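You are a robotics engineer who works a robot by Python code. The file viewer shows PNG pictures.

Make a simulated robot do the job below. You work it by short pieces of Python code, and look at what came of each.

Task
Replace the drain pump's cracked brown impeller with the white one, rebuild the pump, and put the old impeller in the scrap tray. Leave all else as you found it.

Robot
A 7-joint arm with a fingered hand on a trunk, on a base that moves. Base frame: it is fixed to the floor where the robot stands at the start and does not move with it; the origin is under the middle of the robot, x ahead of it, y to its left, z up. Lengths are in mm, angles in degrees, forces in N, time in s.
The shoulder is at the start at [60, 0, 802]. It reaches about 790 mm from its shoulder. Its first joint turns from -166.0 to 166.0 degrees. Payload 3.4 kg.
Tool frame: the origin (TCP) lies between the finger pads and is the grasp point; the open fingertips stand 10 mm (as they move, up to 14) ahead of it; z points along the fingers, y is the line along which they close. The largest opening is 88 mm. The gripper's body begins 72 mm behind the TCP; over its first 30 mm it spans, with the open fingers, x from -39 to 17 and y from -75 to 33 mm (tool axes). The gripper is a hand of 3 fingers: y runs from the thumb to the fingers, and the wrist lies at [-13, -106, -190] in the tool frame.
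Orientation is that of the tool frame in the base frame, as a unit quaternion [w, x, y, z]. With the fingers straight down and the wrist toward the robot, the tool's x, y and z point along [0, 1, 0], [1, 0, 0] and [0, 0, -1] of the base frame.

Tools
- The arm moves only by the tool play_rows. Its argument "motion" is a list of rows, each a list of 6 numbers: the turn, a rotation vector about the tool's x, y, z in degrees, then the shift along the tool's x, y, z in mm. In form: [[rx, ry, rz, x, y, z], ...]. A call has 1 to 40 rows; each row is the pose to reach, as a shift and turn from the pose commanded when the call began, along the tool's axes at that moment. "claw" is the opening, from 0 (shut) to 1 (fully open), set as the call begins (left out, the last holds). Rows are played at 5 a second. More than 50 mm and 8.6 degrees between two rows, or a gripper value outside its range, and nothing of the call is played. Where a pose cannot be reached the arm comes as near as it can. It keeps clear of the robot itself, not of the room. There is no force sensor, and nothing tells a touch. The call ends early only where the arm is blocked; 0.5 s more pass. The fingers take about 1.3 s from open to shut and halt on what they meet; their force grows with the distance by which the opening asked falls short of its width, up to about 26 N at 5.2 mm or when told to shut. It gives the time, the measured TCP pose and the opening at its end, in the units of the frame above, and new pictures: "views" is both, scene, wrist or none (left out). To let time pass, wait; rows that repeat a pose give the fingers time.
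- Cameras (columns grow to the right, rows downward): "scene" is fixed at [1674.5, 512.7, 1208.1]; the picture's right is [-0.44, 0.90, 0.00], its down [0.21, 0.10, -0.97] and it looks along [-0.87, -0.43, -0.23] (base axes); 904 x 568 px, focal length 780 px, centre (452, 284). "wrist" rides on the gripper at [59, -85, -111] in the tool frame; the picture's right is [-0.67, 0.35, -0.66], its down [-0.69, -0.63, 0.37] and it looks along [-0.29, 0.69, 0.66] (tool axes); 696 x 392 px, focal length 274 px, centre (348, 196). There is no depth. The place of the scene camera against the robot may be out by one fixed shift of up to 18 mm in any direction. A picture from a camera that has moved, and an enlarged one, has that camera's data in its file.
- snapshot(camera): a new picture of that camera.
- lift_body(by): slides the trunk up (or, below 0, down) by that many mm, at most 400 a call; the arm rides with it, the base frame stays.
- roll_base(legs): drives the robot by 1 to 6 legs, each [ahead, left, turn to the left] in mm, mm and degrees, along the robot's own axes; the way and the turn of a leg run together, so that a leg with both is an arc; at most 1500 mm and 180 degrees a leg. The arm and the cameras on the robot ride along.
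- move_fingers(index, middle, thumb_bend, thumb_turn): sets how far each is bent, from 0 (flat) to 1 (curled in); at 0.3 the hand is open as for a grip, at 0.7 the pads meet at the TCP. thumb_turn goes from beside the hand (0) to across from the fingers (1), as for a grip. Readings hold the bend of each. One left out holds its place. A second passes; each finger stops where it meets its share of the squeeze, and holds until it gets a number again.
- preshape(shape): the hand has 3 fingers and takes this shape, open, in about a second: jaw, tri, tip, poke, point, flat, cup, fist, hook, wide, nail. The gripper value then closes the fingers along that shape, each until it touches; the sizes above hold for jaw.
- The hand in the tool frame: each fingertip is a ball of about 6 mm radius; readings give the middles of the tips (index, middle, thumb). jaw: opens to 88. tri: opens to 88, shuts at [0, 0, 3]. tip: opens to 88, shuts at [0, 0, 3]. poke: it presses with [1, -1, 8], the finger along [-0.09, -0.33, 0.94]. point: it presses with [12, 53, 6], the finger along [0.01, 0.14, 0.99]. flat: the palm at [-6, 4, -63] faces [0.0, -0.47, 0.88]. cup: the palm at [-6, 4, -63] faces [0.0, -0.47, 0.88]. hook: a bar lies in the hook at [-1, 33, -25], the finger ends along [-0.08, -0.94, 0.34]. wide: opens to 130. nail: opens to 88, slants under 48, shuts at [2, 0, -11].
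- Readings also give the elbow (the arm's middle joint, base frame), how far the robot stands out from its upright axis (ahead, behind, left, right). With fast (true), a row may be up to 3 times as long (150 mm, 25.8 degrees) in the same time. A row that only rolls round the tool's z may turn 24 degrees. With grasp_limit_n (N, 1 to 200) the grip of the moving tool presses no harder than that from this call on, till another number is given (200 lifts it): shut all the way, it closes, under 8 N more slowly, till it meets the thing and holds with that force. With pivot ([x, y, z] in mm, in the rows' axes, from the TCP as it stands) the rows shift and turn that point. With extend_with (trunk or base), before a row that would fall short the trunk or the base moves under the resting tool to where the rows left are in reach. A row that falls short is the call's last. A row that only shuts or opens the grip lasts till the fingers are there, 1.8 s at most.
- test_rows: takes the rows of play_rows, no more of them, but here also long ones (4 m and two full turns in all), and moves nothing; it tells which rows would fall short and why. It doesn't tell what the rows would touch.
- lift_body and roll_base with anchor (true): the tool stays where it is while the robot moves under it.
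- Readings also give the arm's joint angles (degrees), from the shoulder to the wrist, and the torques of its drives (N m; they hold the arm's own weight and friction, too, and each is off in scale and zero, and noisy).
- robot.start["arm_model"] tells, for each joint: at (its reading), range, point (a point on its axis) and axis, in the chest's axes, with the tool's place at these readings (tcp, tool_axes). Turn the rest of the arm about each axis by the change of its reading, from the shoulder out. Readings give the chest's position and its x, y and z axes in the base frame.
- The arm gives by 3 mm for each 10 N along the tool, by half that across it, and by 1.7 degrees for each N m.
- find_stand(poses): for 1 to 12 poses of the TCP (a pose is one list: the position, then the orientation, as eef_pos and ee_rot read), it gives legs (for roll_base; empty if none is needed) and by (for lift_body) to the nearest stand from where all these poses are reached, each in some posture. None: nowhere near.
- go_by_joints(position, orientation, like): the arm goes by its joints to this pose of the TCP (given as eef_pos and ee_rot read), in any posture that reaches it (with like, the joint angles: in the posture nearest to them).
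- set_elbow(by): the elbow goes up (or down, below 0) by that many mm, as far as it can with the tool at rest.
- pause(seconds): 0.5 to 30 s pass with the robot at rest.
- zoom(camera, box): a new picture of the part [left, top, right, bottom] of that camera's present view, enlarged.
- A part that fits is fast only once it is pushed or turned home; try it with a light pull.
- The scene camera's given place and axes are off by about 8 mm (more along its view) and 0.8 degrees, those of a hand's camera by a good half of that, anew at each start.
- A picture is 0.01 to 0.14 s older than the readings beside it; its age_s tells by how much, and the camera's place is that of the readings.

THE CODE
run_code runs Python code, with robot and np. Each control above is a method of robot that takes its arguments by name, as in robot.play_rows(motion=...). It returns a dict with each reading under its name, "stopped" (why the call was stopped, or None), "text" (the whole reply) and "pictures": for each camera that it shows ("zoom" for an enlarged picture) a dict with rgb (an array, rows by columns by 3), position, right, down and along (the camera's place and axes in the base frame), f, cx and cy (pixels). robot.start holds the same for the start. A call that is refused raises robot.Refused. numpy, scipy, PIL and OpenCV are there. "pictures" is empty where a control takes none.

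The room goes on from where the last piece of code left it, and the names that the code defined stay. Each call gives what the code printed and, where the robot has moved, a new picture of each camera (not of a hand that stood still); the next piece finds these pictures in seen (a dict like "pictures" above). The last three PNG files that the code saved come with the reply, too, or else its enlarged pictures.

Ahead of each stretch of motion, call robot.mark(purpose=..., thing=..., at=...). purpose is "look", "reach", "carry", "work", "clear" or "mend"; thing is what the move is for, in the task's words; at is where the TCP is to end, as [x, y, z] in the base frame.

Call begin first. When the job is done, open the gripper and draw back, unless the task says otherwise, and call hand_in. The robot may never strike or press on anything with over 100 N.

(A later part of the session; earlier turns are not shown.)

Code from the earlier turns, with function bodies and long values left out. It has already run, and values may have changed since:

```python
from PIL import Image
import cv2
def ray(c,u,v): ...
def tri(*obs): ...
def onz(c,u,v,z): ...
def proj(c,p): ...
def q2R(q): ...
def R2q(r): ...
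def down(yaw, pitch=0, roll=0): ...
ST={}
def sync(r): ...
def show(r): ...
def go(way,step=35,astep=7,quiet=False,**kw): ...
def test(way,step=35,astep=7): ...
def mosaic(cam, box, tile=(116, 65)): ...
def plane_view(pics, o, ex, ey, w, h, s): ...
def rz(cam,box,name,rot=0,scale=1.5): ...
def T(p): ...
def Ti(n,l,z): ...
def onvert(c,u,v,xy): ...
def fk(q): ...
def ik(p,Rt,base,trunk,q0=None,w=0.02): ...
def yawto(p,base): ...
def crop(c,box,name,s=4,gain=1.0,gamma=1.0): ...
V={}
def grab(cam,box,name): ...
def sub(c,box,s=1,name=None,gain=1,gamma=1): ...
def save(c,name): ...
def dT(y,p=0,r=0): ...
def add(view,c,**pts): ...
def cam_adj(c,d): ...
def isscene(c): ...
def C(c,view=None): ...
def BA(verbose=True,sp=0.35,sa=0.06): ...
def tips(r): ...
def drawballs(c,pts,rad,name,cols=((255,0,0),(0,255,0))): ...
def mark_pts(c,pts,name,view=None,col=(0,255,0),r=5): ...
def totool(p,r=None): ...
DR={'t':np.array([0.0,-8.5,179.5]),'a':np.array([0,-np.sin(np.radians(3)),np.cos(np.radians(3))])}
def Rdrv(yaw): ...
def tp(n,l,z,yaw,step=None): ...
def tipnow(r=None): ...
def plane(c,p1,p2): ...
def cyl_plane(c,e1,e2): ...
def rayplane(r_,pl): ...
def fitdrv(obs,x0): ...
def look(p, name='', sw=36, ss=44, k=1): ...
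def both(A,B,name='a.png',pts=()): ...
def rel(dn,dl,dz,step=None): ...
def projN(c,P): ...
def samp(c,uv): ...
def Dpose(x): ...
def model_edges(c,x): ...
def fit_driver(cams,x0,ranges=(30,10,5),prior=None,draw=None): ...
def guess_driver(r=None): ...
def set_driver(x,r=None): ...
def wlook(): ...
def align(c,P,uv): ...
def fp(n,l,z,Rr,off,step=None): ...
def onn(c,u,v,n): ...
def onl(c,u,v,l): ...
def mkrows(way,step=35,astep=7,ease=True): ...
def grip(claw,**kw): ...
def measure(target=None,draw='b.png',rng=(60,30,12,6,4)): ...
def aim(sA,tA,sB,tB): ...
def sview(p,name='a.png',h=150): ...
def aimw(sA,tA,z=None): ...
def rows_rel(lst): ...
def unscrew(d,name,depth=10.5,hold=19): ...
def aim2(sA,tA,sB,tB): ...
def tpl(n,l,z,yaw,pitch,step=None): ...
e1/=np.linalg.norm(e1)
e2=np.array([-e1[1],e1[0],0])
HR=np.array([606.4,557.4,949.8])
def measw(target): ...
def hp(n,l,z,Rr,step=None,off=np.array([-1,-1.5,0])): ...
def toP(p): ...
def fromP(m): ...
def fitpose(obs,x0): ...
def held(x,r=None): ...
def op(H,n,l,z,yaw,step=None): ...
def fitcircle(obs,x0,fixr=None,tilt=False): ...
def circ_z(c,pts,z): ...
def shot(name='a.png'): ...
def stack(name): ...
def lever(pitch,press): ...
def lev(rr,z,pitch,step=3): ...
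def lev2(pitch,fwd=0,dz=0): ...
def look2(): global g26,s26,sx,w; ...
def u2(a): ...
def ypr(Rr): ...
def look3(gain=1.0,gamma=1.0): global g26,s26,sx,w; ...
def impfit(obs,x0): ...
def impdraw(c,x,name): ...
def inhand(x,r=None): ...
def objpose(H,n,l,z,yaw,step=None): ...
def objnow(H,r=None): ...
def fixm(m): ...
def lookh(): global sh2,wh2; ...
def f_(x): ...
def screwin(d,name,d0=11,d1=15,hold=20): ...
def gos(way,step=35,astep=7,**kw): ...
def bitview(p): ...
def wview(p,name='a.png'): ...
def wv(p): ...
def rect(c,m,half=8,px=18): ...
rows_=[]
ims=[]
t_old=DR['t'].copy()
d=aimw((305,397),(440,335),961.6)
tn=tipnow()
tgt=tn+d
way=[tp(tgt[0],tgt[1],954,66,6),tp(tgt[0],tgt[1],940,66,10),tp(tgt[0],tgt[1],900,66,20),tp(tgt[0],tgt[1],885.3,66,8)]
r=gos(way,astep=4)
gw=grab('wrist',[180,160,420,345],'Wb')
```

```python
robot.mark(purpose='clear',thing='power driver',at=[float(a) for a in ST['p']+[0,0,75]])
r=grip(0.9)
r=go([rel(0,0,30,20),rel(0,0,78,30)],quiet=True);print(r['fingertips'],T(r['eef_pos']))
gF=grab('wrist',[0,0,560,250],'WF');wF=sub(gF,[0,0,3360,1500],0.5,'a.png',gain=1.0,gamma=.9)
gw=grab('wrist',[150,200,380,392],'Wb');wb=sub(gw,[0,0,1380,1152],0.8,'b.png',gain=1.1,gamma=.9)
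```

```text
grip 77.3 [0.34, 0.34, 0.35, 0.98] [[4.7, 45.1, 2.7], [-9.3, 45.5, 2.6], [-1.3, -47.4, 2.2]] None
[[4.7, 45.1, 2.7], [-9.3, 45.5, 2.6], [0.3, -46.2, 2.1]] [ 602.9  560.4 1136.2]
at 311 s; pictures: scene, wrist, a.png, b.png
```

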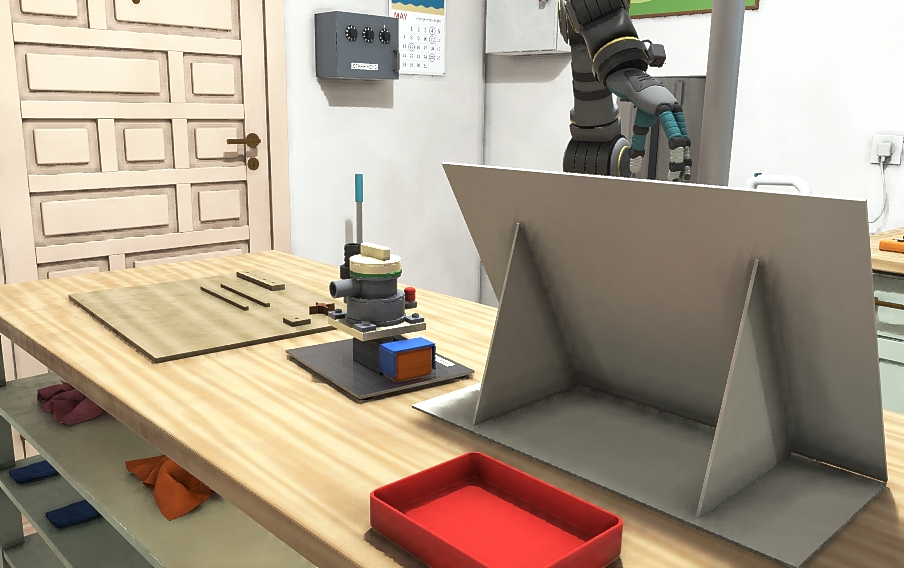

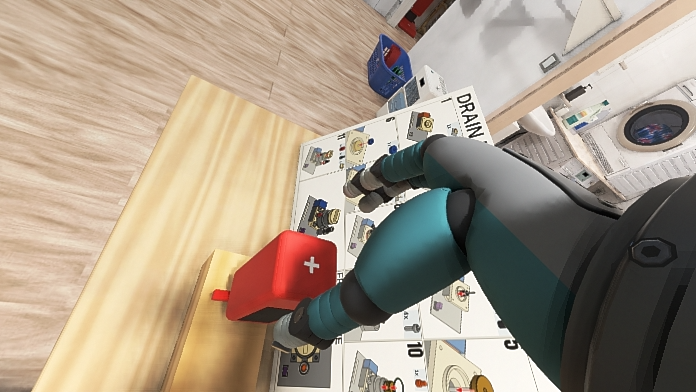

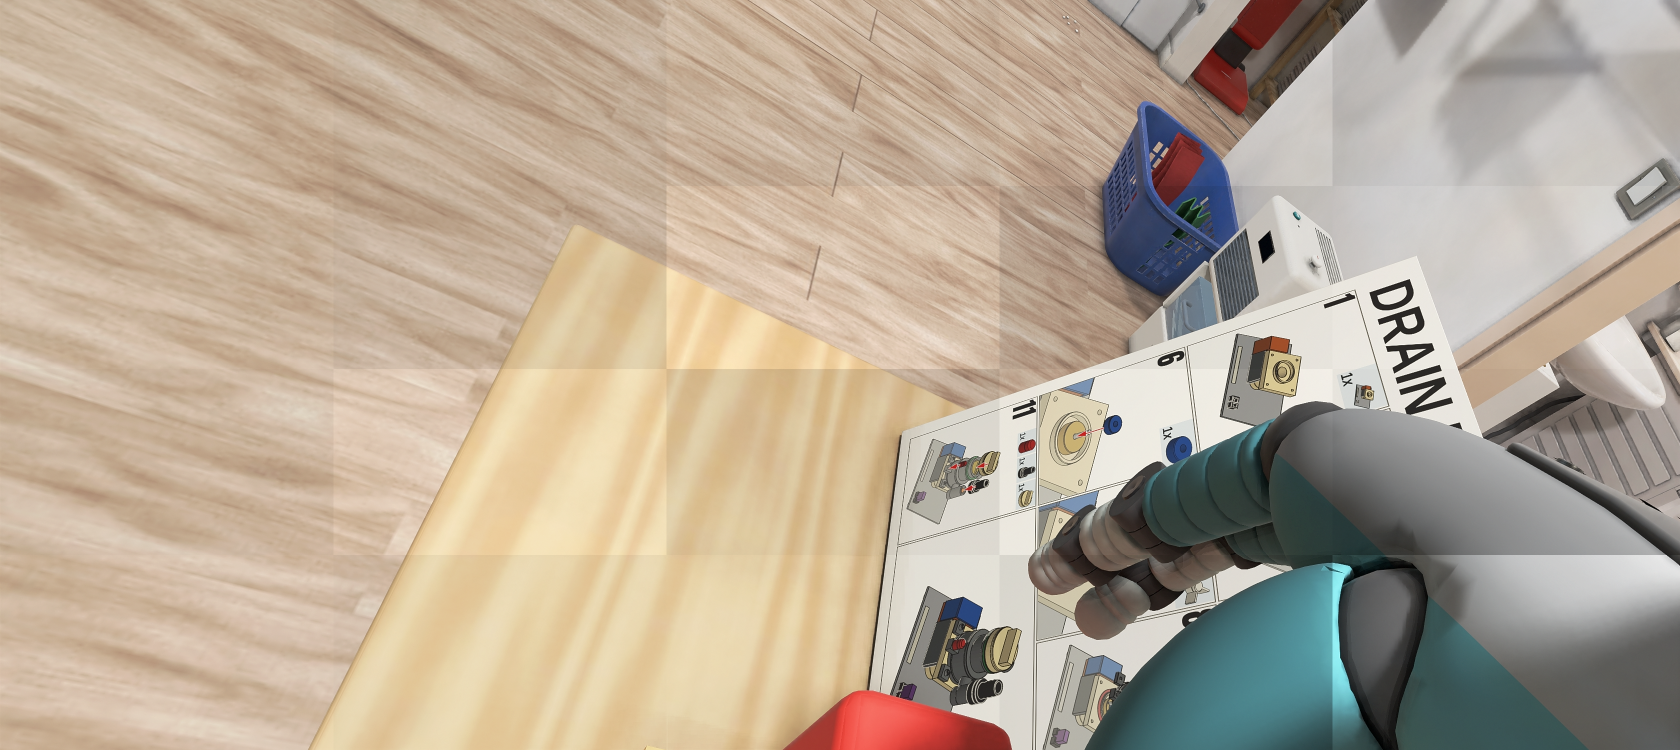

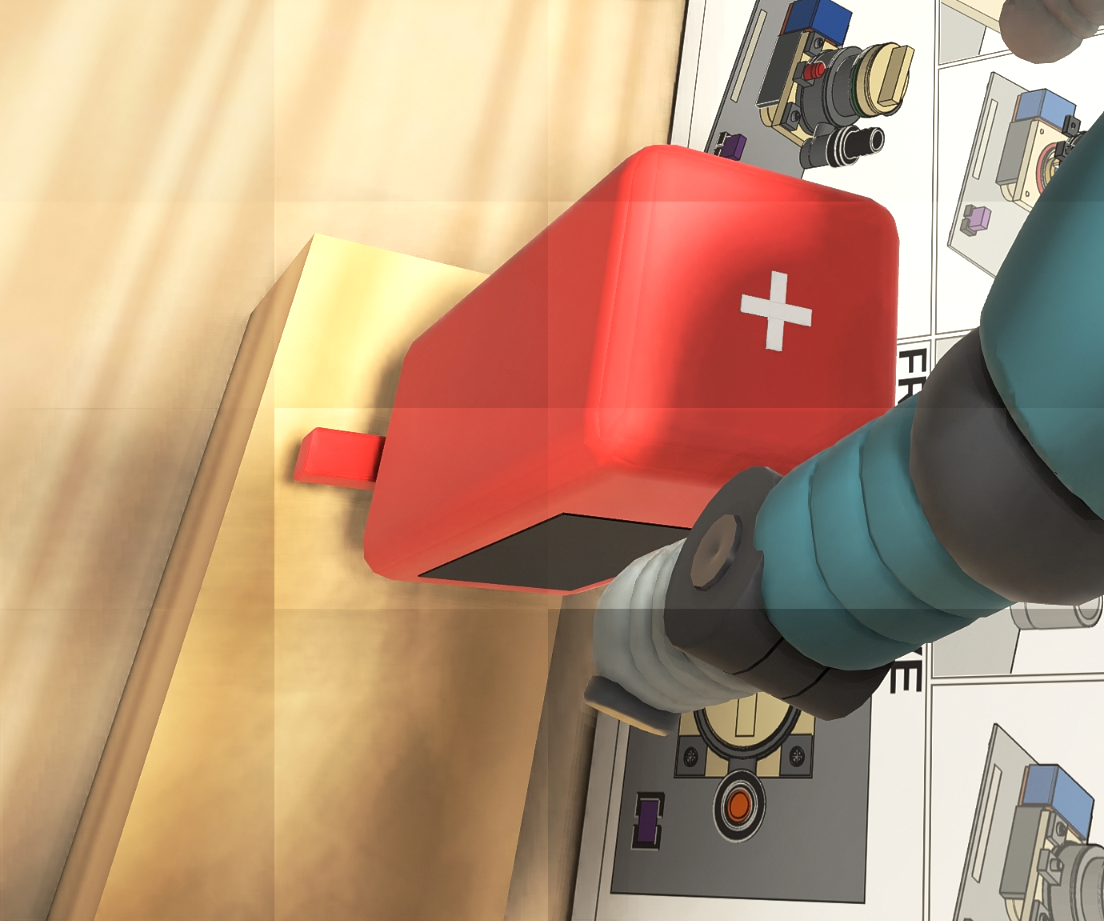

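```python
cw=C(wF)
print('bench corner',T(onz(cw,576,226,881)),'end edge',T(onz(cw,950,403,881)),'front edge',T(onz(cw,310,748,881)))
for nm,uv in [('basket base L',(1105,250)),('basket base R',(1163,297)),('dehum base',(1130,345)),('wall base',(1225,160)),('far white',(1180,80))]: print(nm,T(onz(cw,*uv,0)))
print('board low left',T(onz(cw,901,436,895)))
cb=C(wb);print('driver top',T(onz(cb,776,311,1107)));a_=T(onz(cb,741,304,1107));b_=T(onz(cb,811,318,1107));print(np.degrees(np.arctan2(*(b_-a_)[1::-1]))+90)
gt=grab('scene',[355,440,640,568],'St');st=sub(gt,[0,0,1710,768],0.8,'a.png')
cs=C(seen['scene'])
for nm,uv,z in [('board base corner',(412,407),884),('board base rear-left',(791,566),884),('board base front-left',(886,485),884),('bench far edge',(330,567),881),('bench far edge',(0,325),881)]: print(nm,T(onz(cs,*uv,z)))
```

```text
bench corner [475.5 907.8 881. ] end edge [707.5 911.1 881. ] front edge [477.7 609.7 881. ]
basket base L [1598.8 2818.3    0. ]
basket base R [1840.8 2769.5    0. ]
dehum base [1682.6 2434.1    0. ]
wall base [2303.8 4026.5    0. ]
far white [2077.8 4437.8    0. ]
board low left [670.9 850.7 895. ]
driver top [ 607.8  560.6 1107. ]
91.21718073491695
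board base corner [877.1 450.1 884. ]
board base rear-left [869.  861.4 884. ]
board base front-left [680.4 863.6 884. ]
bench far edge [1114.   636.8  881. ]
bench far edge [1119.  -191.4  881. ]
at 311 s; pictures: a.png
```

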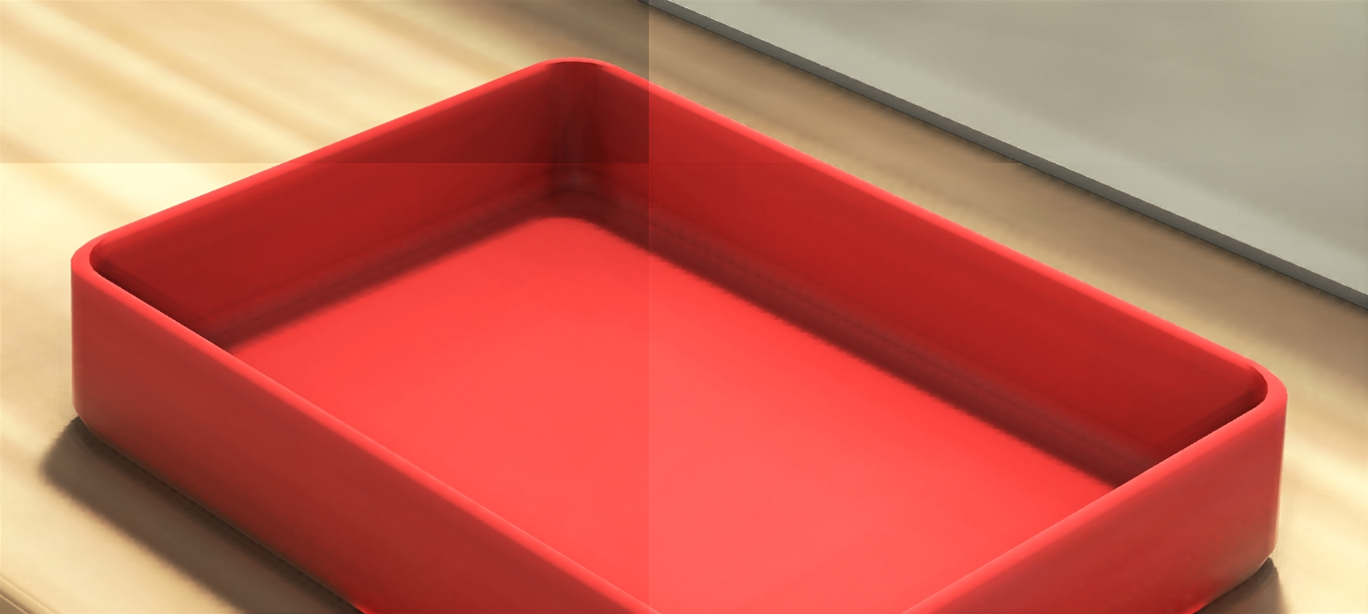

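```python
cs=C(st)
pl=onz(cs,74,414,881);pr=onz(cs,1276,556,881);print(T(pl),T(pr))
zl=onvert(cs,71,260,pl)[0][2];zr=onvert(cs,1286,395,pr)[0][2];print(zl,zr)
zt=(zl+zr)/2
print([T(onz(cs,*uv,zt)) for uv in [(71,260),(577,58),(1286,395),(300,152),(900,203),(300,388),(1100,497),(600,567)]])
BPn=np.array([735.5,71.4,0]);HOFF=np.array([-1.5,-1.5,0])
way=[(Ti(640,470,1140),dT(60,0,-2),45),(Ti(685,260,1075),dT(46,0,0),48),hp(730,90,965,dT(38,0),45,off=HOFF),hp(BPn[0],BPn[1],922,dT(37.3,0),25,off=HOFF)]
robot.mark(purpose='reach',thing='brown impeller',at=[float(a) for a in hp(BPn[0],BPn[1],898,dT(37.3,0),off=HOFF)[0]])
r=gos(way,claw=0.42)
sm=grab('scene',[240,255,390,349],'Sm');sm2=sub(sm,[250,130,700,470],2.2,'a.png',gain=1.0,gamma=1)
gm=grab('wrist',[245,205,361,330],'Wm');wm2=sub(gm,[0,0,696,750],1.4,'b.png',gain=1.0,gamma=1)
```

```text
[1058.6  612.   881. ] [946.  768.4 881. ]
908.5764944298975 908.3917992535019
[array([1058.7,  611.6,  908.5]), array([943.3, 612.4, 908.5]), array([946.2, 768.3, 908.5]), array([1005.8,  607.3,  908.5]), array([942.4, 688.4, 908.5]), array([1057.2,  666.6,  908.5]), array([990.6, 766.8, 908.5]), array([1057.6,  730.9,  908.5])]
{'stopped': None, 'clock': 315.3, 'eef_pos': [713.9, -183.7, 920.9], 'ee_rot': [0.0, 0.595, 0.804, 0.001], 'width': 35.2, 'bend': [0.53, 0.53, 0.54, 1.0], 'joint angles': [32.5, 42.4, 6.1, 86.5, 44.9, 44.1, -96.9], 'joint torques': [-0.11, -11.55, 1.02, -5.01, 0.27, 0.03, 0.0], 'robot x, y, heading': [251.4, 139.5, -20.4], 'trunk travel left (down, up)': [-583.0, 7.0], 'elbow': [432.2, -38.6, 1277.0]}
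err [-2.7 -1.1 -1.1] [ 0.1 -0.1 -0.3]
at 315 s; pictures: scene, wrist, a.png, b.png
```

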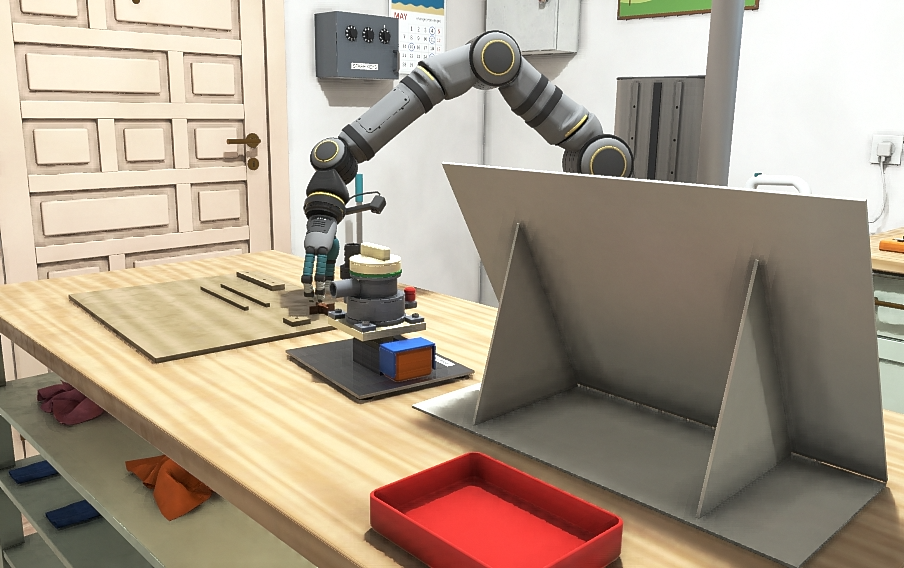

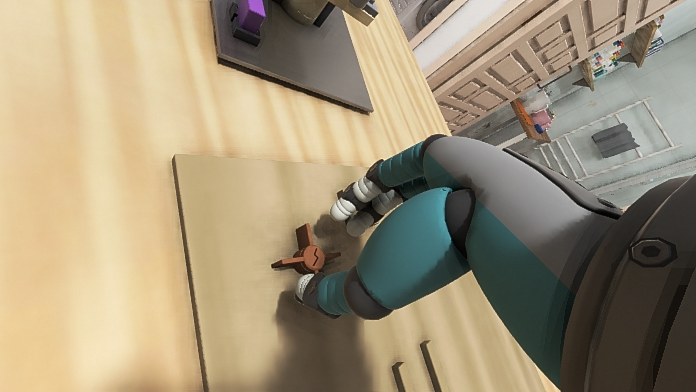

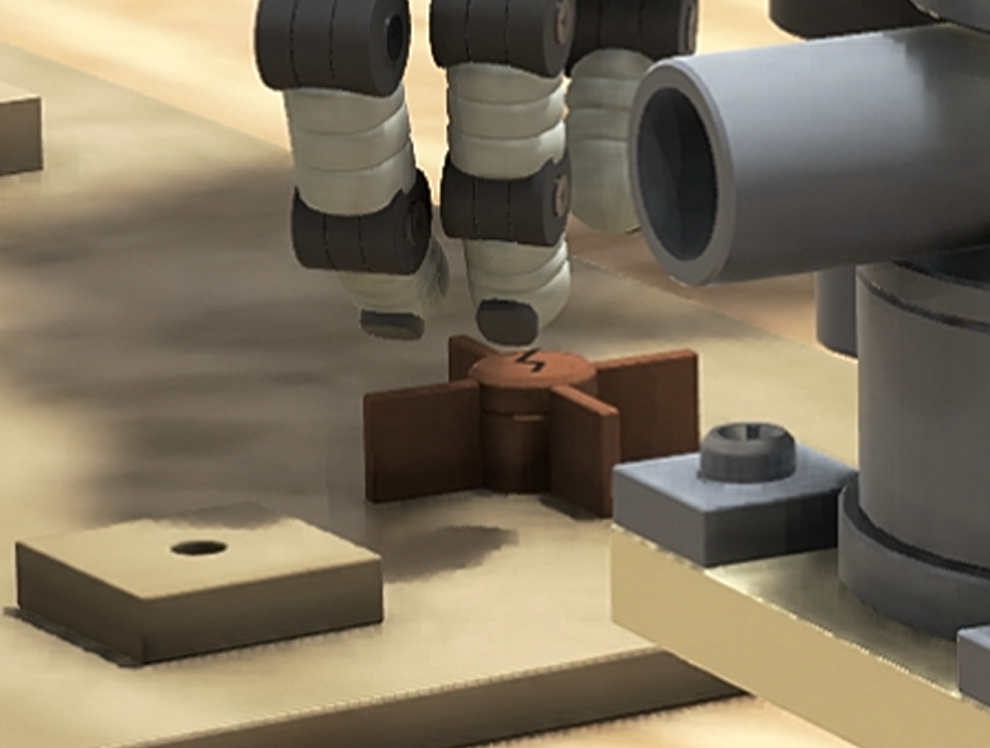

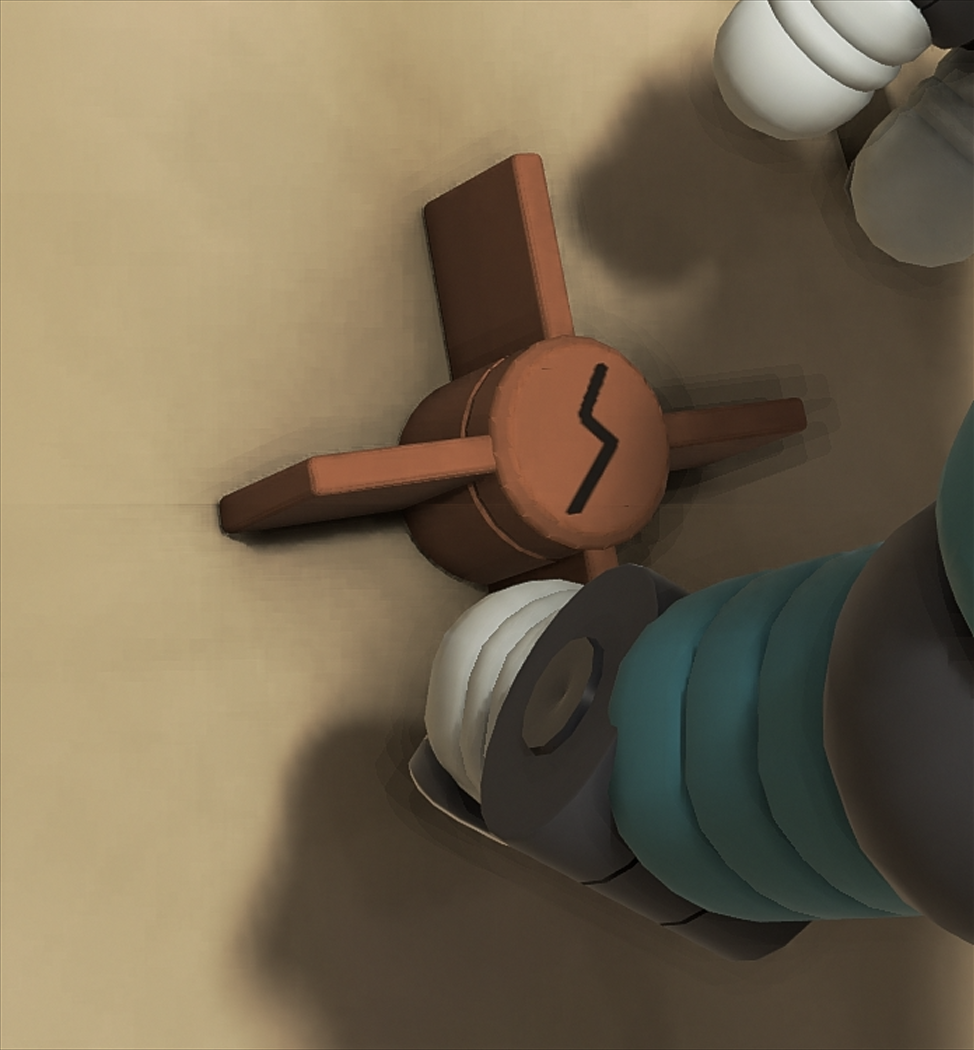

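```python
cs=C(sm2);cw=C(wm2);p,e=tri((cs,533,368),(cw,579,443));print(T(p),e,totool(p))
pb=T(p)
r=go([hp(pb[0]+.5,pb[1]+.3,898.8,dT(37.3,0),10,off=HOFF)],quiet=True);print(totool(p))
r=grip(0,grasp_limit_n=12)
robot.mark(purpose='carry',thing='brown impeller',at=[float(a) for a in Ti(1000,689,897)])
way=[rel(0,0,25,18),(Ti(690,100,1010),dT(42,0),45),(Ti(555,215,1165),dT(52,0),45)]
r=gos(way);print(r['text'])
```

```text
[736.   71.4 900.9] [0.1, 0.1] [-1.5  1.7 20. ]
[ 0.2  0.6 -1.9]
grip 7.7 [0.63, 0.64, 0.64, 1.0] [[5.0, 9.8, 4.9], [-8.5, 12.4, 3.9], [-0.3, -16.7, 4.0]] None
{'stopped': None, 'clock': 320.9, 'eef_pos': [594.9, 11.2, 1162.9], 'ee_rot': [-0.001, 0.488, 0.873, 0.002], 'width': 10.2, 'bend': [0.69, 0.64, 0.64, 1.0], 'joint angles': [31.0, -17.1, 8.6, 115.9, 40.1, 74.1, -83.4], 'joint torques': [-0.36, -3.11, 0.09, -5.98, 0.4, -0.12, 0.05], 'robot x, y, heading': [251.4, 139.5, -20.4], 'trunk travel left (down, up)': [-583.0, 7.0], 'elbow': [282.7, 156.9, 1368.2]}
err [-0.2 -1.  -2.1] [ 0.3 -0.  -0.4]
clock: 320.9
eef_pos: [594.9, 11.2, 1162.9]
ee_rot: [-0.001, 0.488, 0.873, 0.002]
width: 10.2
shape: jaw
bend: [0.69, 0.64, 0.64, 1.0]
fingertips: [[5.1, 7.7, 3.1], [-8.5, 12.4, 3.9], [0.3, -13.1, 2.5]]
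joint angles: [31.0, -17.1, 8.6, 115.9, 40.1, 74.1, -83.4]
joint torques: [-0.36, -3.11, 0.09, -5.98, 0.4, -0.12, 0.05]
elbow: [282.7, 156.9, 1368.2]
joints allow a turn about the tool's z of: [30.0, -90.0]
trunk travel left (down, up): [-583.0, 7.0]
robot x, y, heading: [251.4, 139.5, -20.4]
stands out: [407.0, 277.0, 268.0, 276.0]
chest position: [251.1, 141.5, 1110.3]
chest axes: [[0.9381, -0.3463, 0.0006], [0.3463, 0.9381, -0.0005], [-0.0004, 0.0007, 1.0]]
at 321 s; pictures: scene, wrist
```

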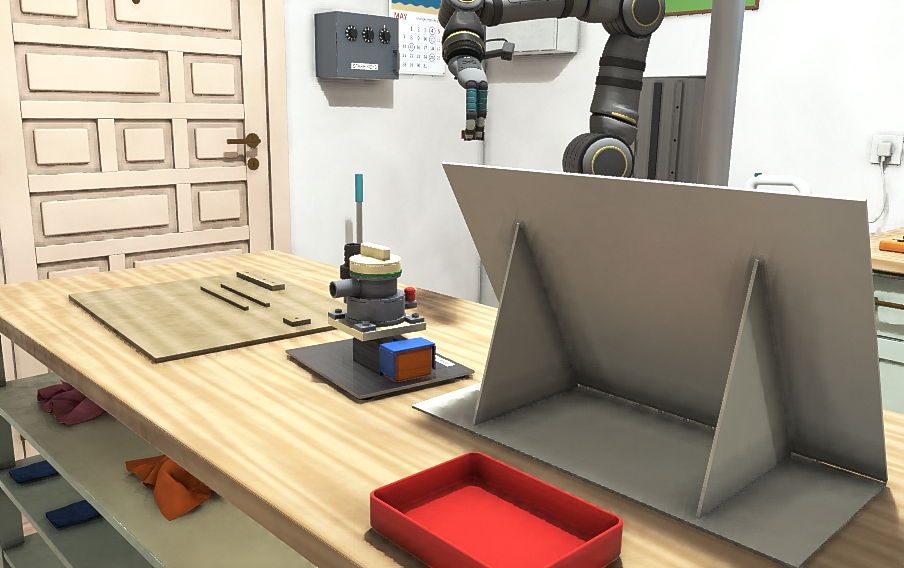

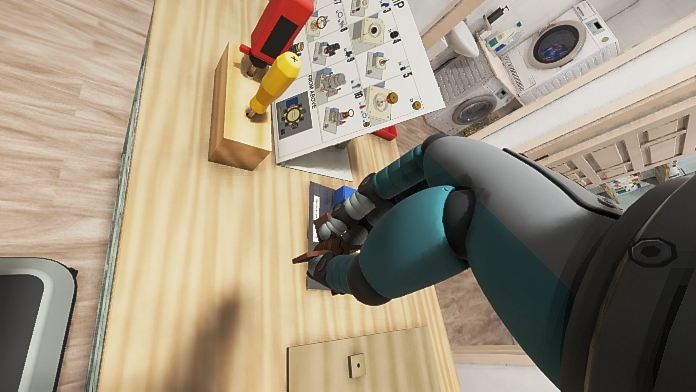

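```python
g26=grab('wrist',[270,190,386,310],'W25');w=sub(g26,[0,0,696,720],1.2,'b.png',gain=1.3,gamma=.8)
z=robot.zoom(camera='scene',box=[400,70,550,164])['pictures']['zoom'];sub(z,[330,200,580,460],3.5,'a.png',gain=1.4,gamma=.8)
cw=C(seen['wrist'])
for nm,uv,z_ in [('base corner',(72,275),250),('base front',(55,385),250),('base left',(0,258),250),('shelf edge',(122,150),300),('shelf edge',(90,380),300),('top edge',(135,150),881)]: print(nm,T(onz(cw,*uv,z_)))
# stored views of the room
for k in ['W3','W14']:
    print(k,T(V[k]['position']),T(V[k]['along']))
sub(V['W14'],[0,0,1620,2352],0.4,'c.png')
```

```text
base corner [419.7 374.2 250. ]
base front [431.4 124.  250. ]
base left [289.7 419.8 250. ]
shelf edge [473.3 747.4 300. ]
shelf edge [490.6 121.8 300. ]
top edge [480.6 416.6 881. ]
W3 [ 505.   186.9 1413.3] [ 0.7  0.2 -0.7]
W14 [ 746.   273.6 1246.3] [ 0.7  0.1 -0.7]
at 321 s; pictures: b.png, a.png, c.png
```

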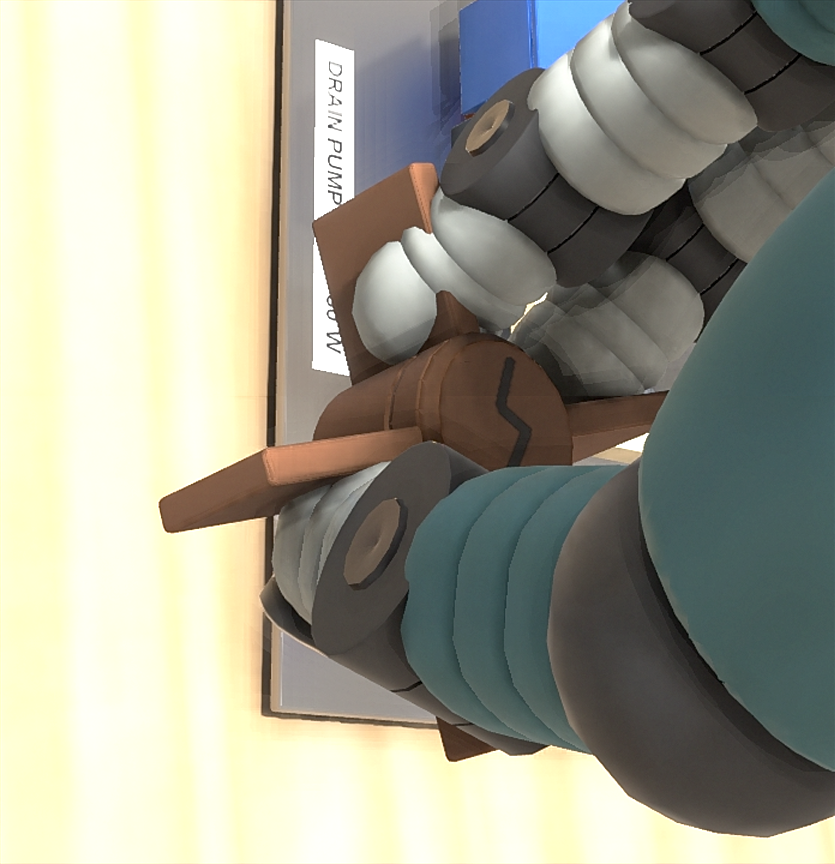

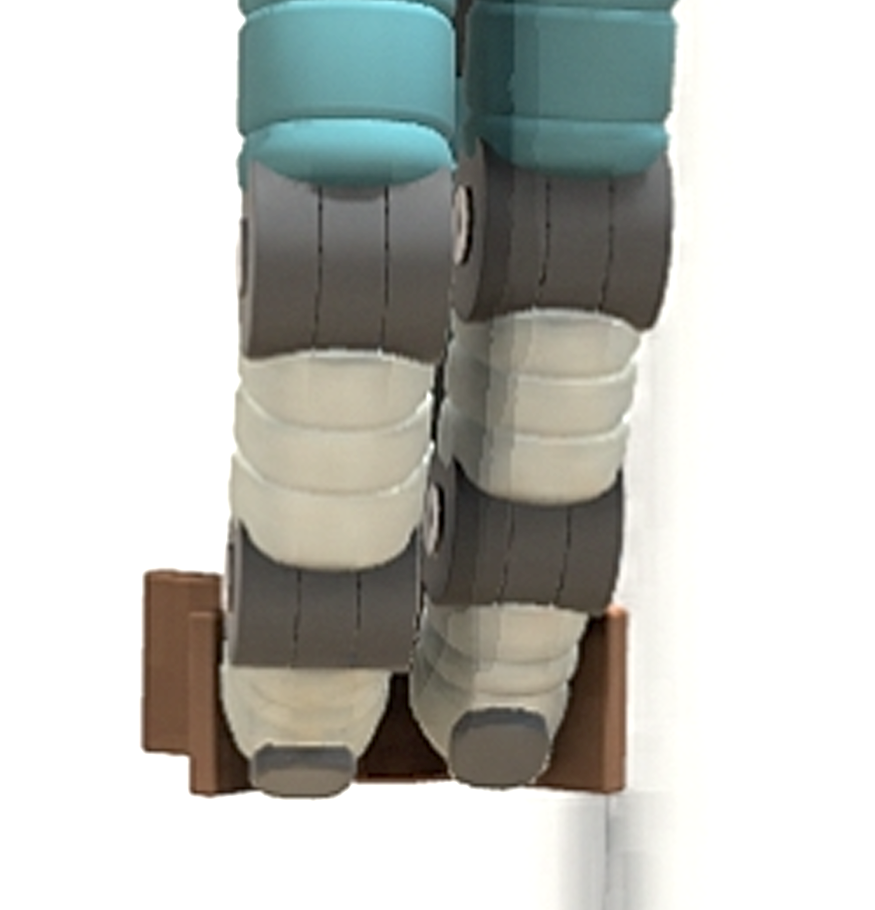

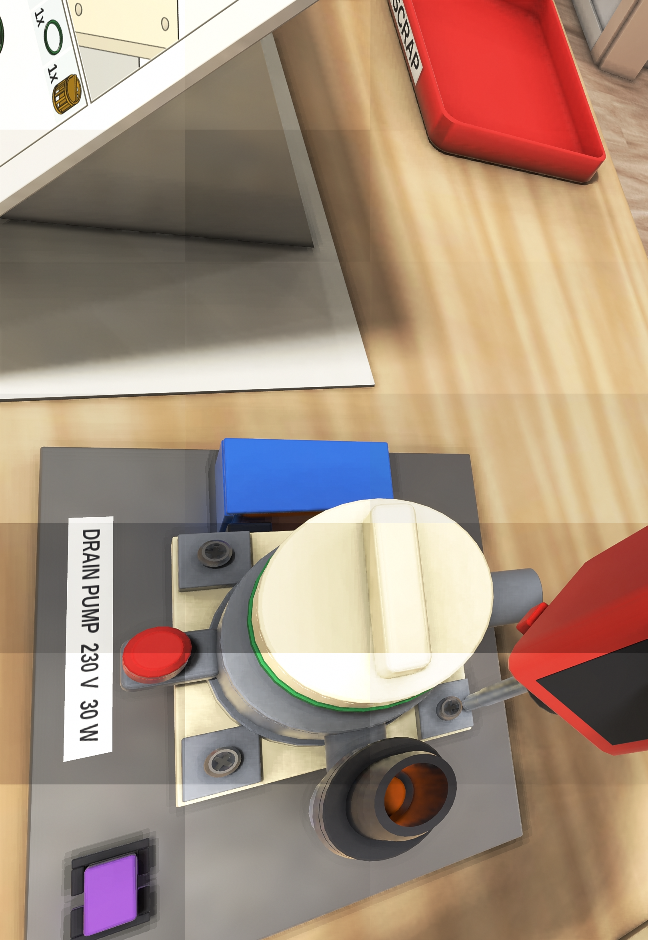

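```python
def floormap(cs_,name='a.png',n0=-800,n1=1800,l0=-300,l1=2300,s=0.4):
    Hh=int((n1-n0)*s);Ww=int((l1-l0)*s);nn_=n1-(np.arange(Hh)+.5)/s;ll_=l1-(np.arange(Ww)+.5)/s
    Lg,Ng=np.meshgrid(ll_,nn_);P=Ng[...,None]*Ti(1,0,0)+Lg[...,None]*Ti(0,1,0);outs=[]
    for c in cs_:
        q=P-c['position'];ww=q@c['along'];u=c['cx']+c['f']*(q@c['right'])/ww-.5;v=c['cy']+c['f']*(q@c['down'])/ww-.5;u[ww<=0]=-1e4
        im=cv2.remap(np.ascontiguousarray(c['rgb']),u.astype(np.float32),v.astype(np.float32),cv2.INTER_LINEAR)
        px=lambda n,l:(int((l1-l)*s),int((n1-n)*s))
        cv2.rectangle(im,px(1115,910),px(476,-300),(0,0,255),2)
        for n,l in [(189,217),(76,908),(193,1191),(476,1308),(900,1308)]: cv2.circle(im,px(n,l),int(300*s),(0,200,0),1)
        outs.append(im)
    Image.fromarray(np.hstack(outs)).save(name)
floormap([C(wF),C(seen['wrist'])],s=0.3)
```

```text
at 321 s; pictures: a.png
```

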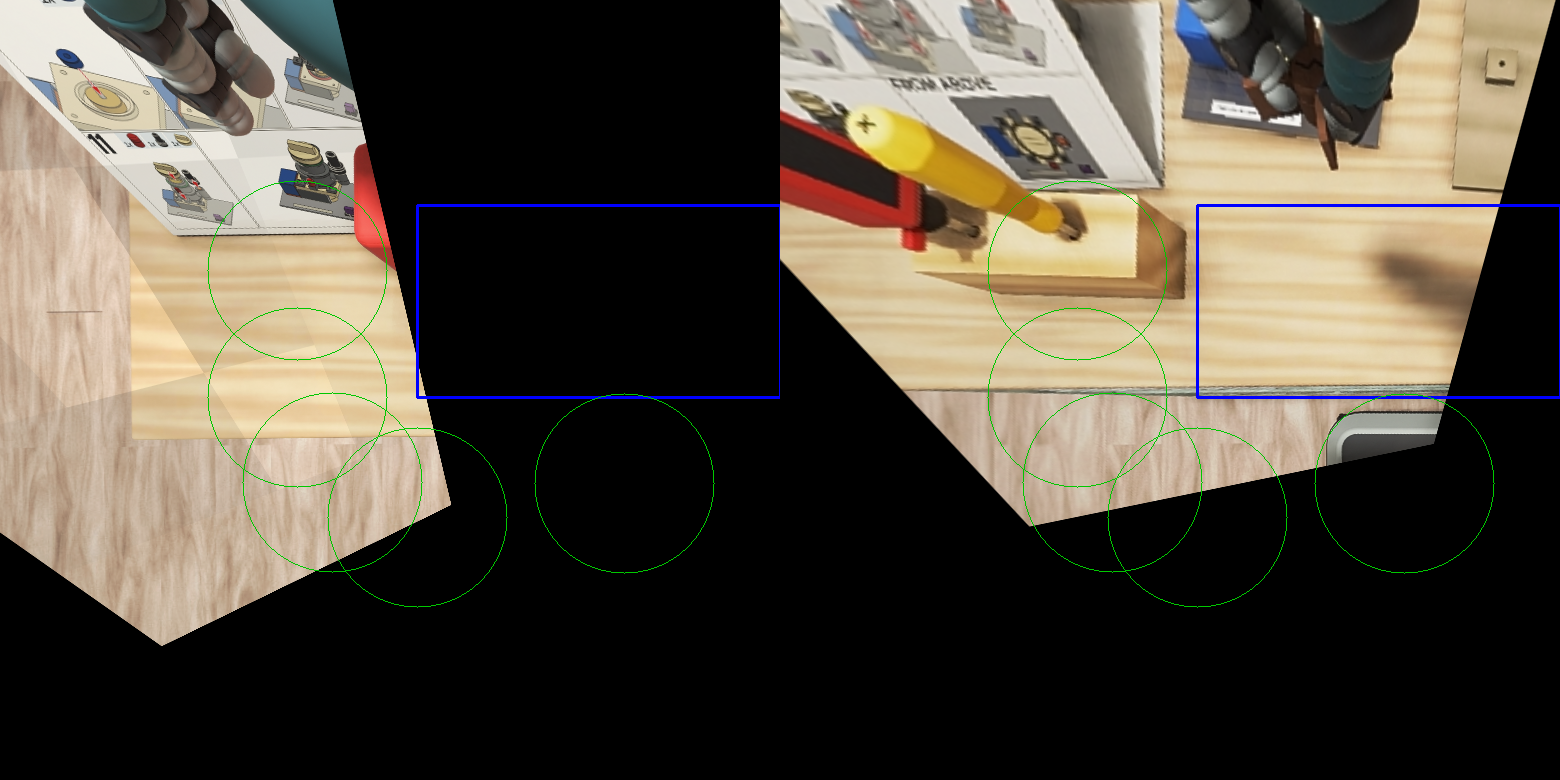

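```python
Rq=q2R([-0.203,0.185,0.961,0.039]);pq=np.array([796.8,249.9,993.6])
cq=dict(position=pq+Rq.apply([59,-85,-111]),right=Rq.apply([-0.67,0.35,-0.66]),down=Rq.apply([-0.69,-0.63,0.37]),along=Rq.apply([-0.29,0.69,0.66]),f=274,cx=348,cy=196)
cab=[T(onz(cq,*uv,0)) for uv in [(0,160),(70,125),(200,68)]];print(cab,T(onz(cq,0,270,0)))
assert max(c_[0] for c_ in cab)<-330
r=robot.roll_base(legs=[[-95,692,0]]);sync(r);print(r['text'])
bx=r['robot x, y, heading'];print(T([bx[0],bx[1],0]),bx[2]+20)
cwf=C(robot.snapshot(camera='wrist')['pictures']['wrist']);floormap([cwf],s=0.35);Image.fromarray(cwf['rgb']).save('b.png')
```

```text
[array([-582.3,  807. ,    0. ]), array([-597.4, 1082.3,    0. ]), array([-584.9, 1915.3,    0. ])] [-190.6  513.2    0. ]
clock: 324.9
eef_pos: [745.8, 691.8, 1163.8]
ee_rot: [-0.001, 0.488, 0.873, 0.002]
width: 9.9
shape: jaw
bend: [0.68, 0.64, 0.64, 1.0]
fingertips: [[5.1, 7.7, 3.1], [-9.1, 11.2, 2.7], [0.3, -13.1, 2.5]]
joint angles: [31.0, -17.1, 8.6, 115.9, 40.1, 74.1, -83.4]
joint torques: [-0.28, -3.62, -0.09, -5.72, 0.42, -0.07, 0.07]
elbow: [435.6, 837.9, 1365.8]
trunk travel left (down, up): [-582.0, 8.0]
robot x, y, heading: [400.3, 822.2, -20.1]
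stands out: [407.0, 271.0, 265.0, 280.0]
chest position: [400.9, 821.4, 1109.0]
chest axes: [[0.9376, -0.3476, 0.0007], [0.3476, 0.9376, -0.0007], [-0.0004, 0.0009, 1.0]]
[ 94.9 909.5   0. ] -0.10000000000000142
at 325 s; pictures: scene, wrist, a.png, b.png
```

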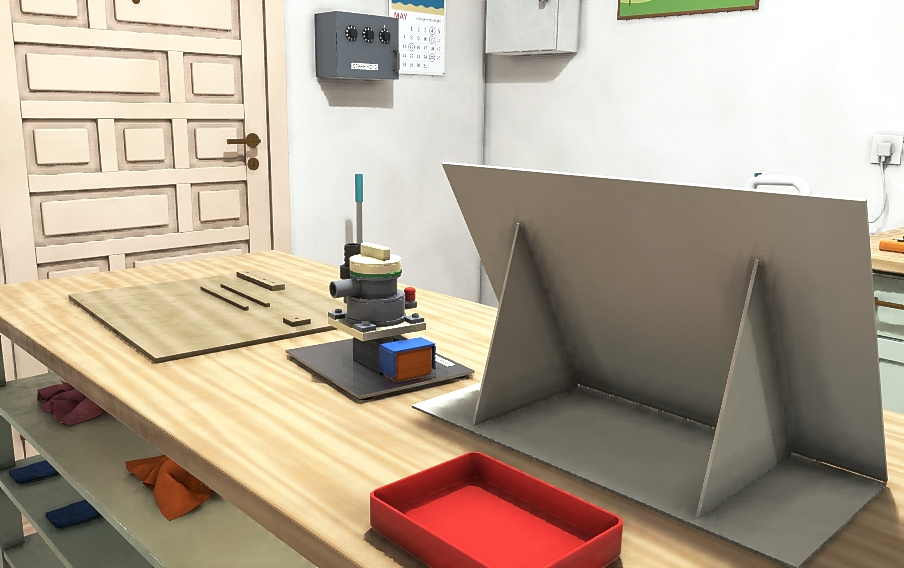

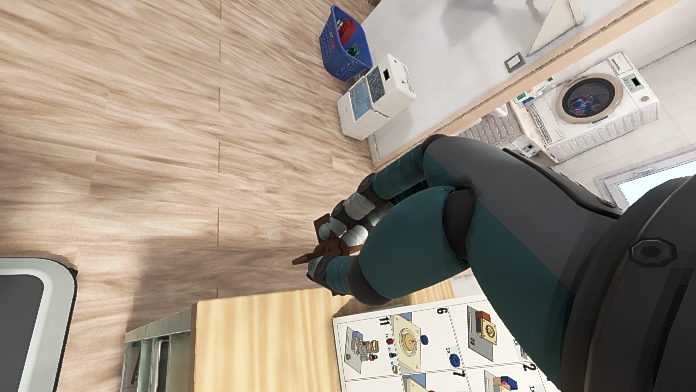

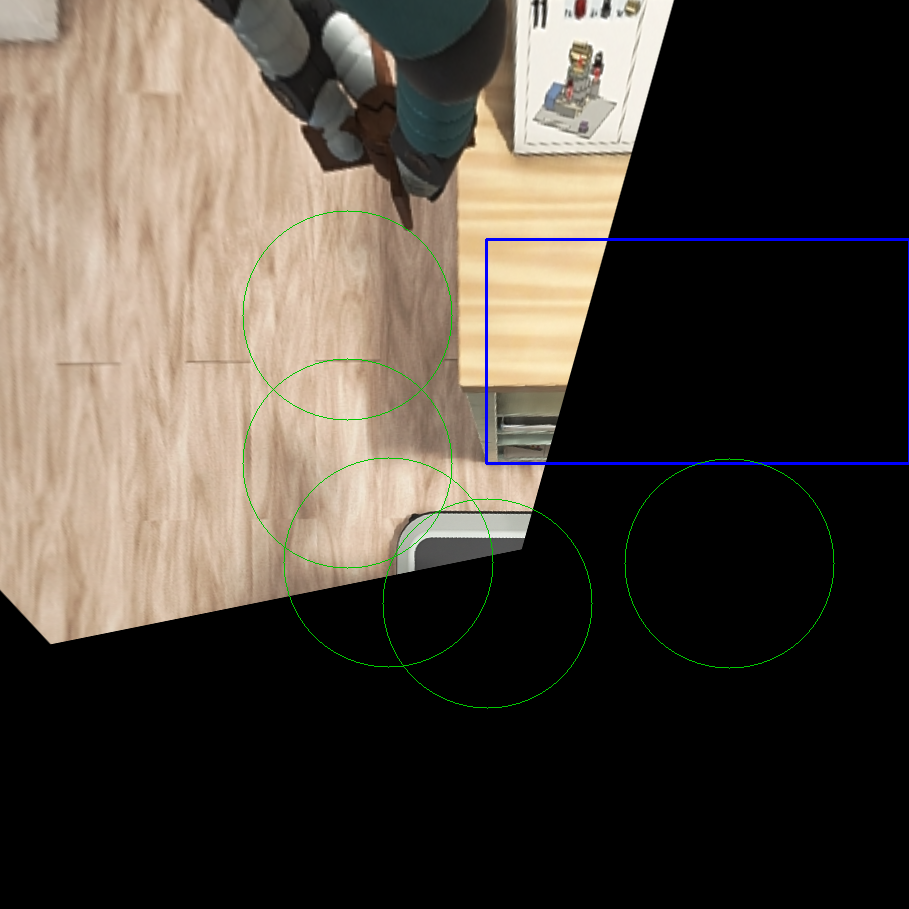

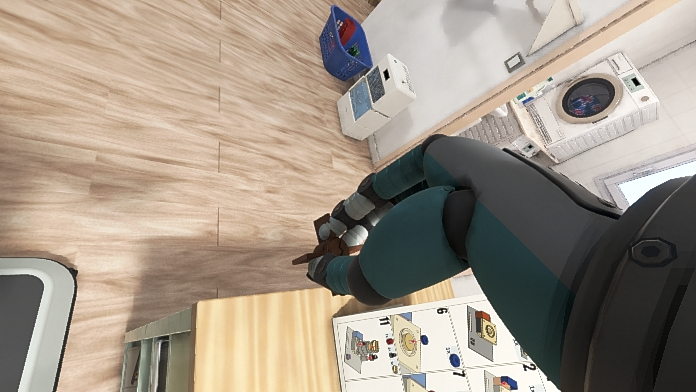

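```python
r=robot.roll_base(legs=[[0,598,-90],[0,450,0]]);sync(r);print(r['text'])
bx=r['robot x, y, heading'];print(T([bx[0],bx[1],0]),bx[2]+20,T(r['eef_pos']),ypr(ST['R']))
cwf=C(robot.snapshot(camera='wrist')['pictures']['wrist']);im=np.ascontiguousarray(cwf['rgb']).copy()
for n,l in [(1060,607),(941,607),(941,770),(1060,770)]:
    u,v=proj(cwf,Ti(n,l,908.5));cv2.drawMarker(im,(int(u),int(v)),(0,255,0),cv2.MARKER_CROSS,9,1)
Image.fromarray(im).resize((1392,784),Image.LANCZOS).save('a.png')
```

```text
clock: 331.7
eef_pos: [1184.4, 543.5, 1164.6]
ee_rot: [0.002, 0.962, 0.273, 0.002]
width: 9.7
shape: jaw
bend: [0.68, 0.64, 0.64, 1.0]
fingertips: [[5.1, 7.7, 3.1], [-9.1, 11.2, 2.7], [0.8, -12.1, 2.2]]
joint angles: [31.0, -17.1, 8.6, 115.9, 40.1, 74.1, -83.4]
joint torques: [-0.31, -3.72, -0.14, -5.7, 0.39, -0.08, 0.04]
elbow: [1330.2, 854.0, 1370.3]
trunk travel left (down, up): [-582.0, 8.0]
robot x, y, heading: [1313.2, 886.7, -110.4]
stands out: [407.0, 278.0, 281.0, 273.0]
chest position: [1314.5, 888.6, 1109.4]
chest axes: [[-0.3454, -0.9384, 0.0006], [0.9384, -0.3454, -0.0008], [0.0009, 0.0003, 1.0]]
cut short: leg 1
[ 930.7 1282.4    0. ] -90.4 [ 927.1  915.8 1164.6] [-38.3   0.3   0.2]
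at 332 s; pictures: scene, wrist, a.png
```

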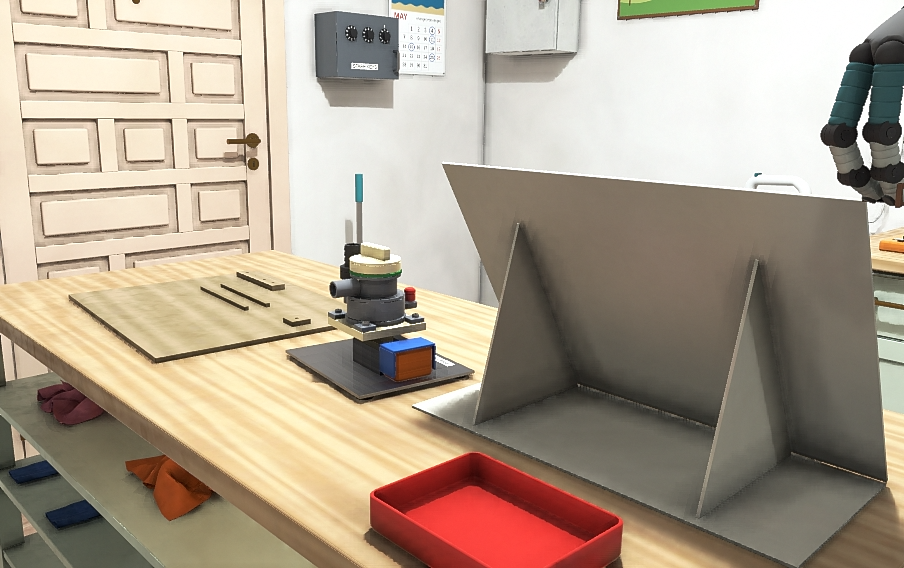

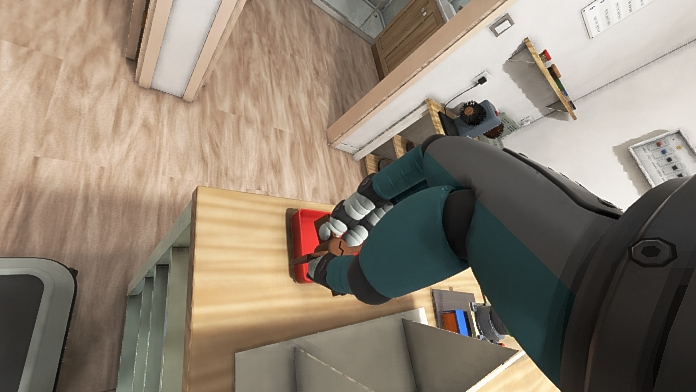

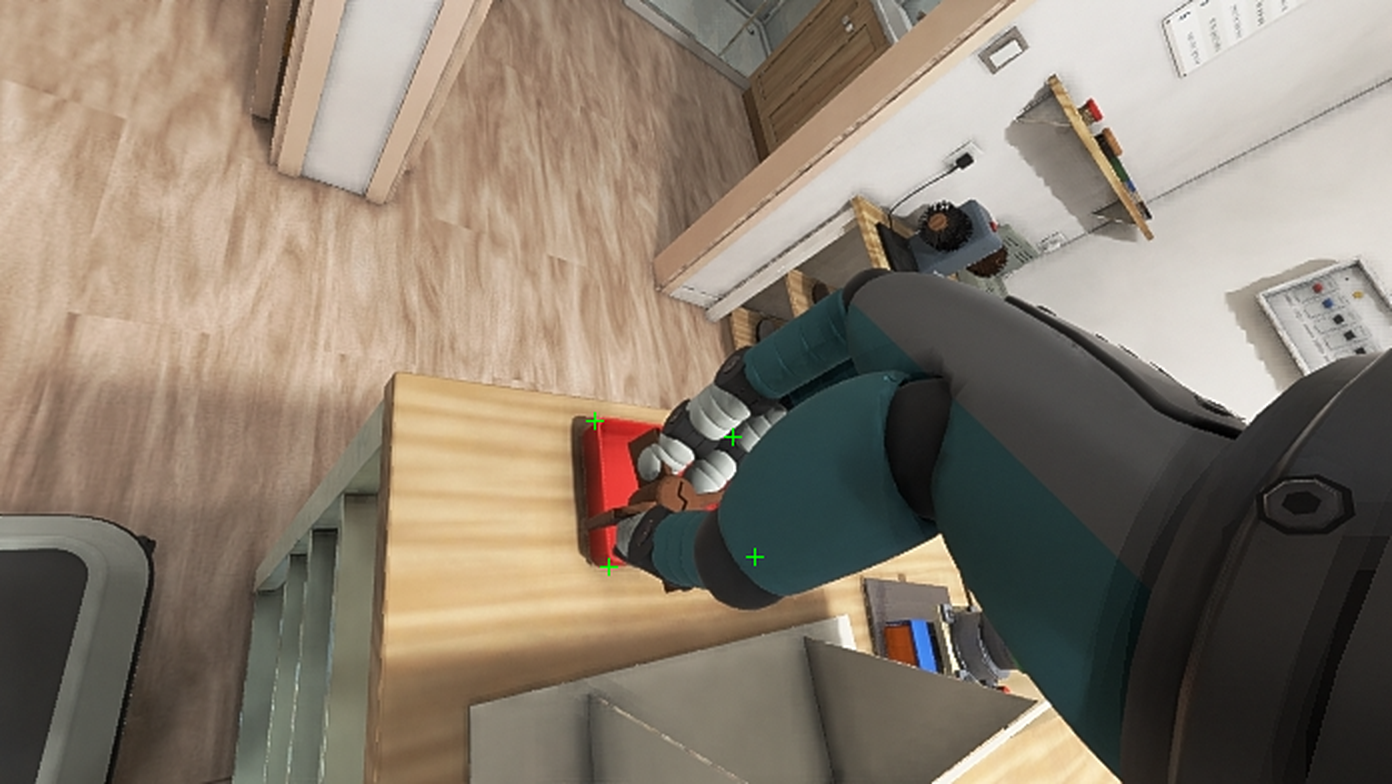

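```python
way=[(Ti(975,810,1080),dT(-55,0),45),(Ti(999,705,965),dT(-72,0),42),(Ti(1000,692,925),dT(-75,0),25),(Ti(1000,692,897.5),dT(-75,0),12)]
r=gos(way);print(T(r['eef_pos']),r['fingertips'])
gt=grab('scene',[400,430,620,568],'St');st=sub(gt,[0,0,1320,828],0.9,'a.png')
```

```text
{'stopped': None, 'clock': 335.2, 'eef_pos': [1177.0, 307.9, 896.7], 'ee_rot': [-0.001, 0.999, -0.043, 0.001], 'width': 11.3, 'bend': [0.69, 0.66, 0.64, 1.0], 'joint angles': [3.2, 40.3, 9.3, 96.3, 13.9, 8.0, -26.3], 'joint torques': [0.15, -12.24, 1.47, -4.73, 0.03, -0.53, 0.03], 'robot x, y, heading': [1313.0, 886.8, -110.4], 'trunk travel left (down, up)': [-582.0, 8.0], 'elbow': [1221.0, 649.3, 1285.8]}
err [ 0.6 -0.3 -0.8] [ 0.1 -0.1  0.1]
[1000.7  691.9  896.7] [[5.1, 7.7, 3.1], [-9.1, 11.4, 3.2], [0.3, -11.5, 1.9]]
at 335 s; pictures: scene, wrist, a.png
```

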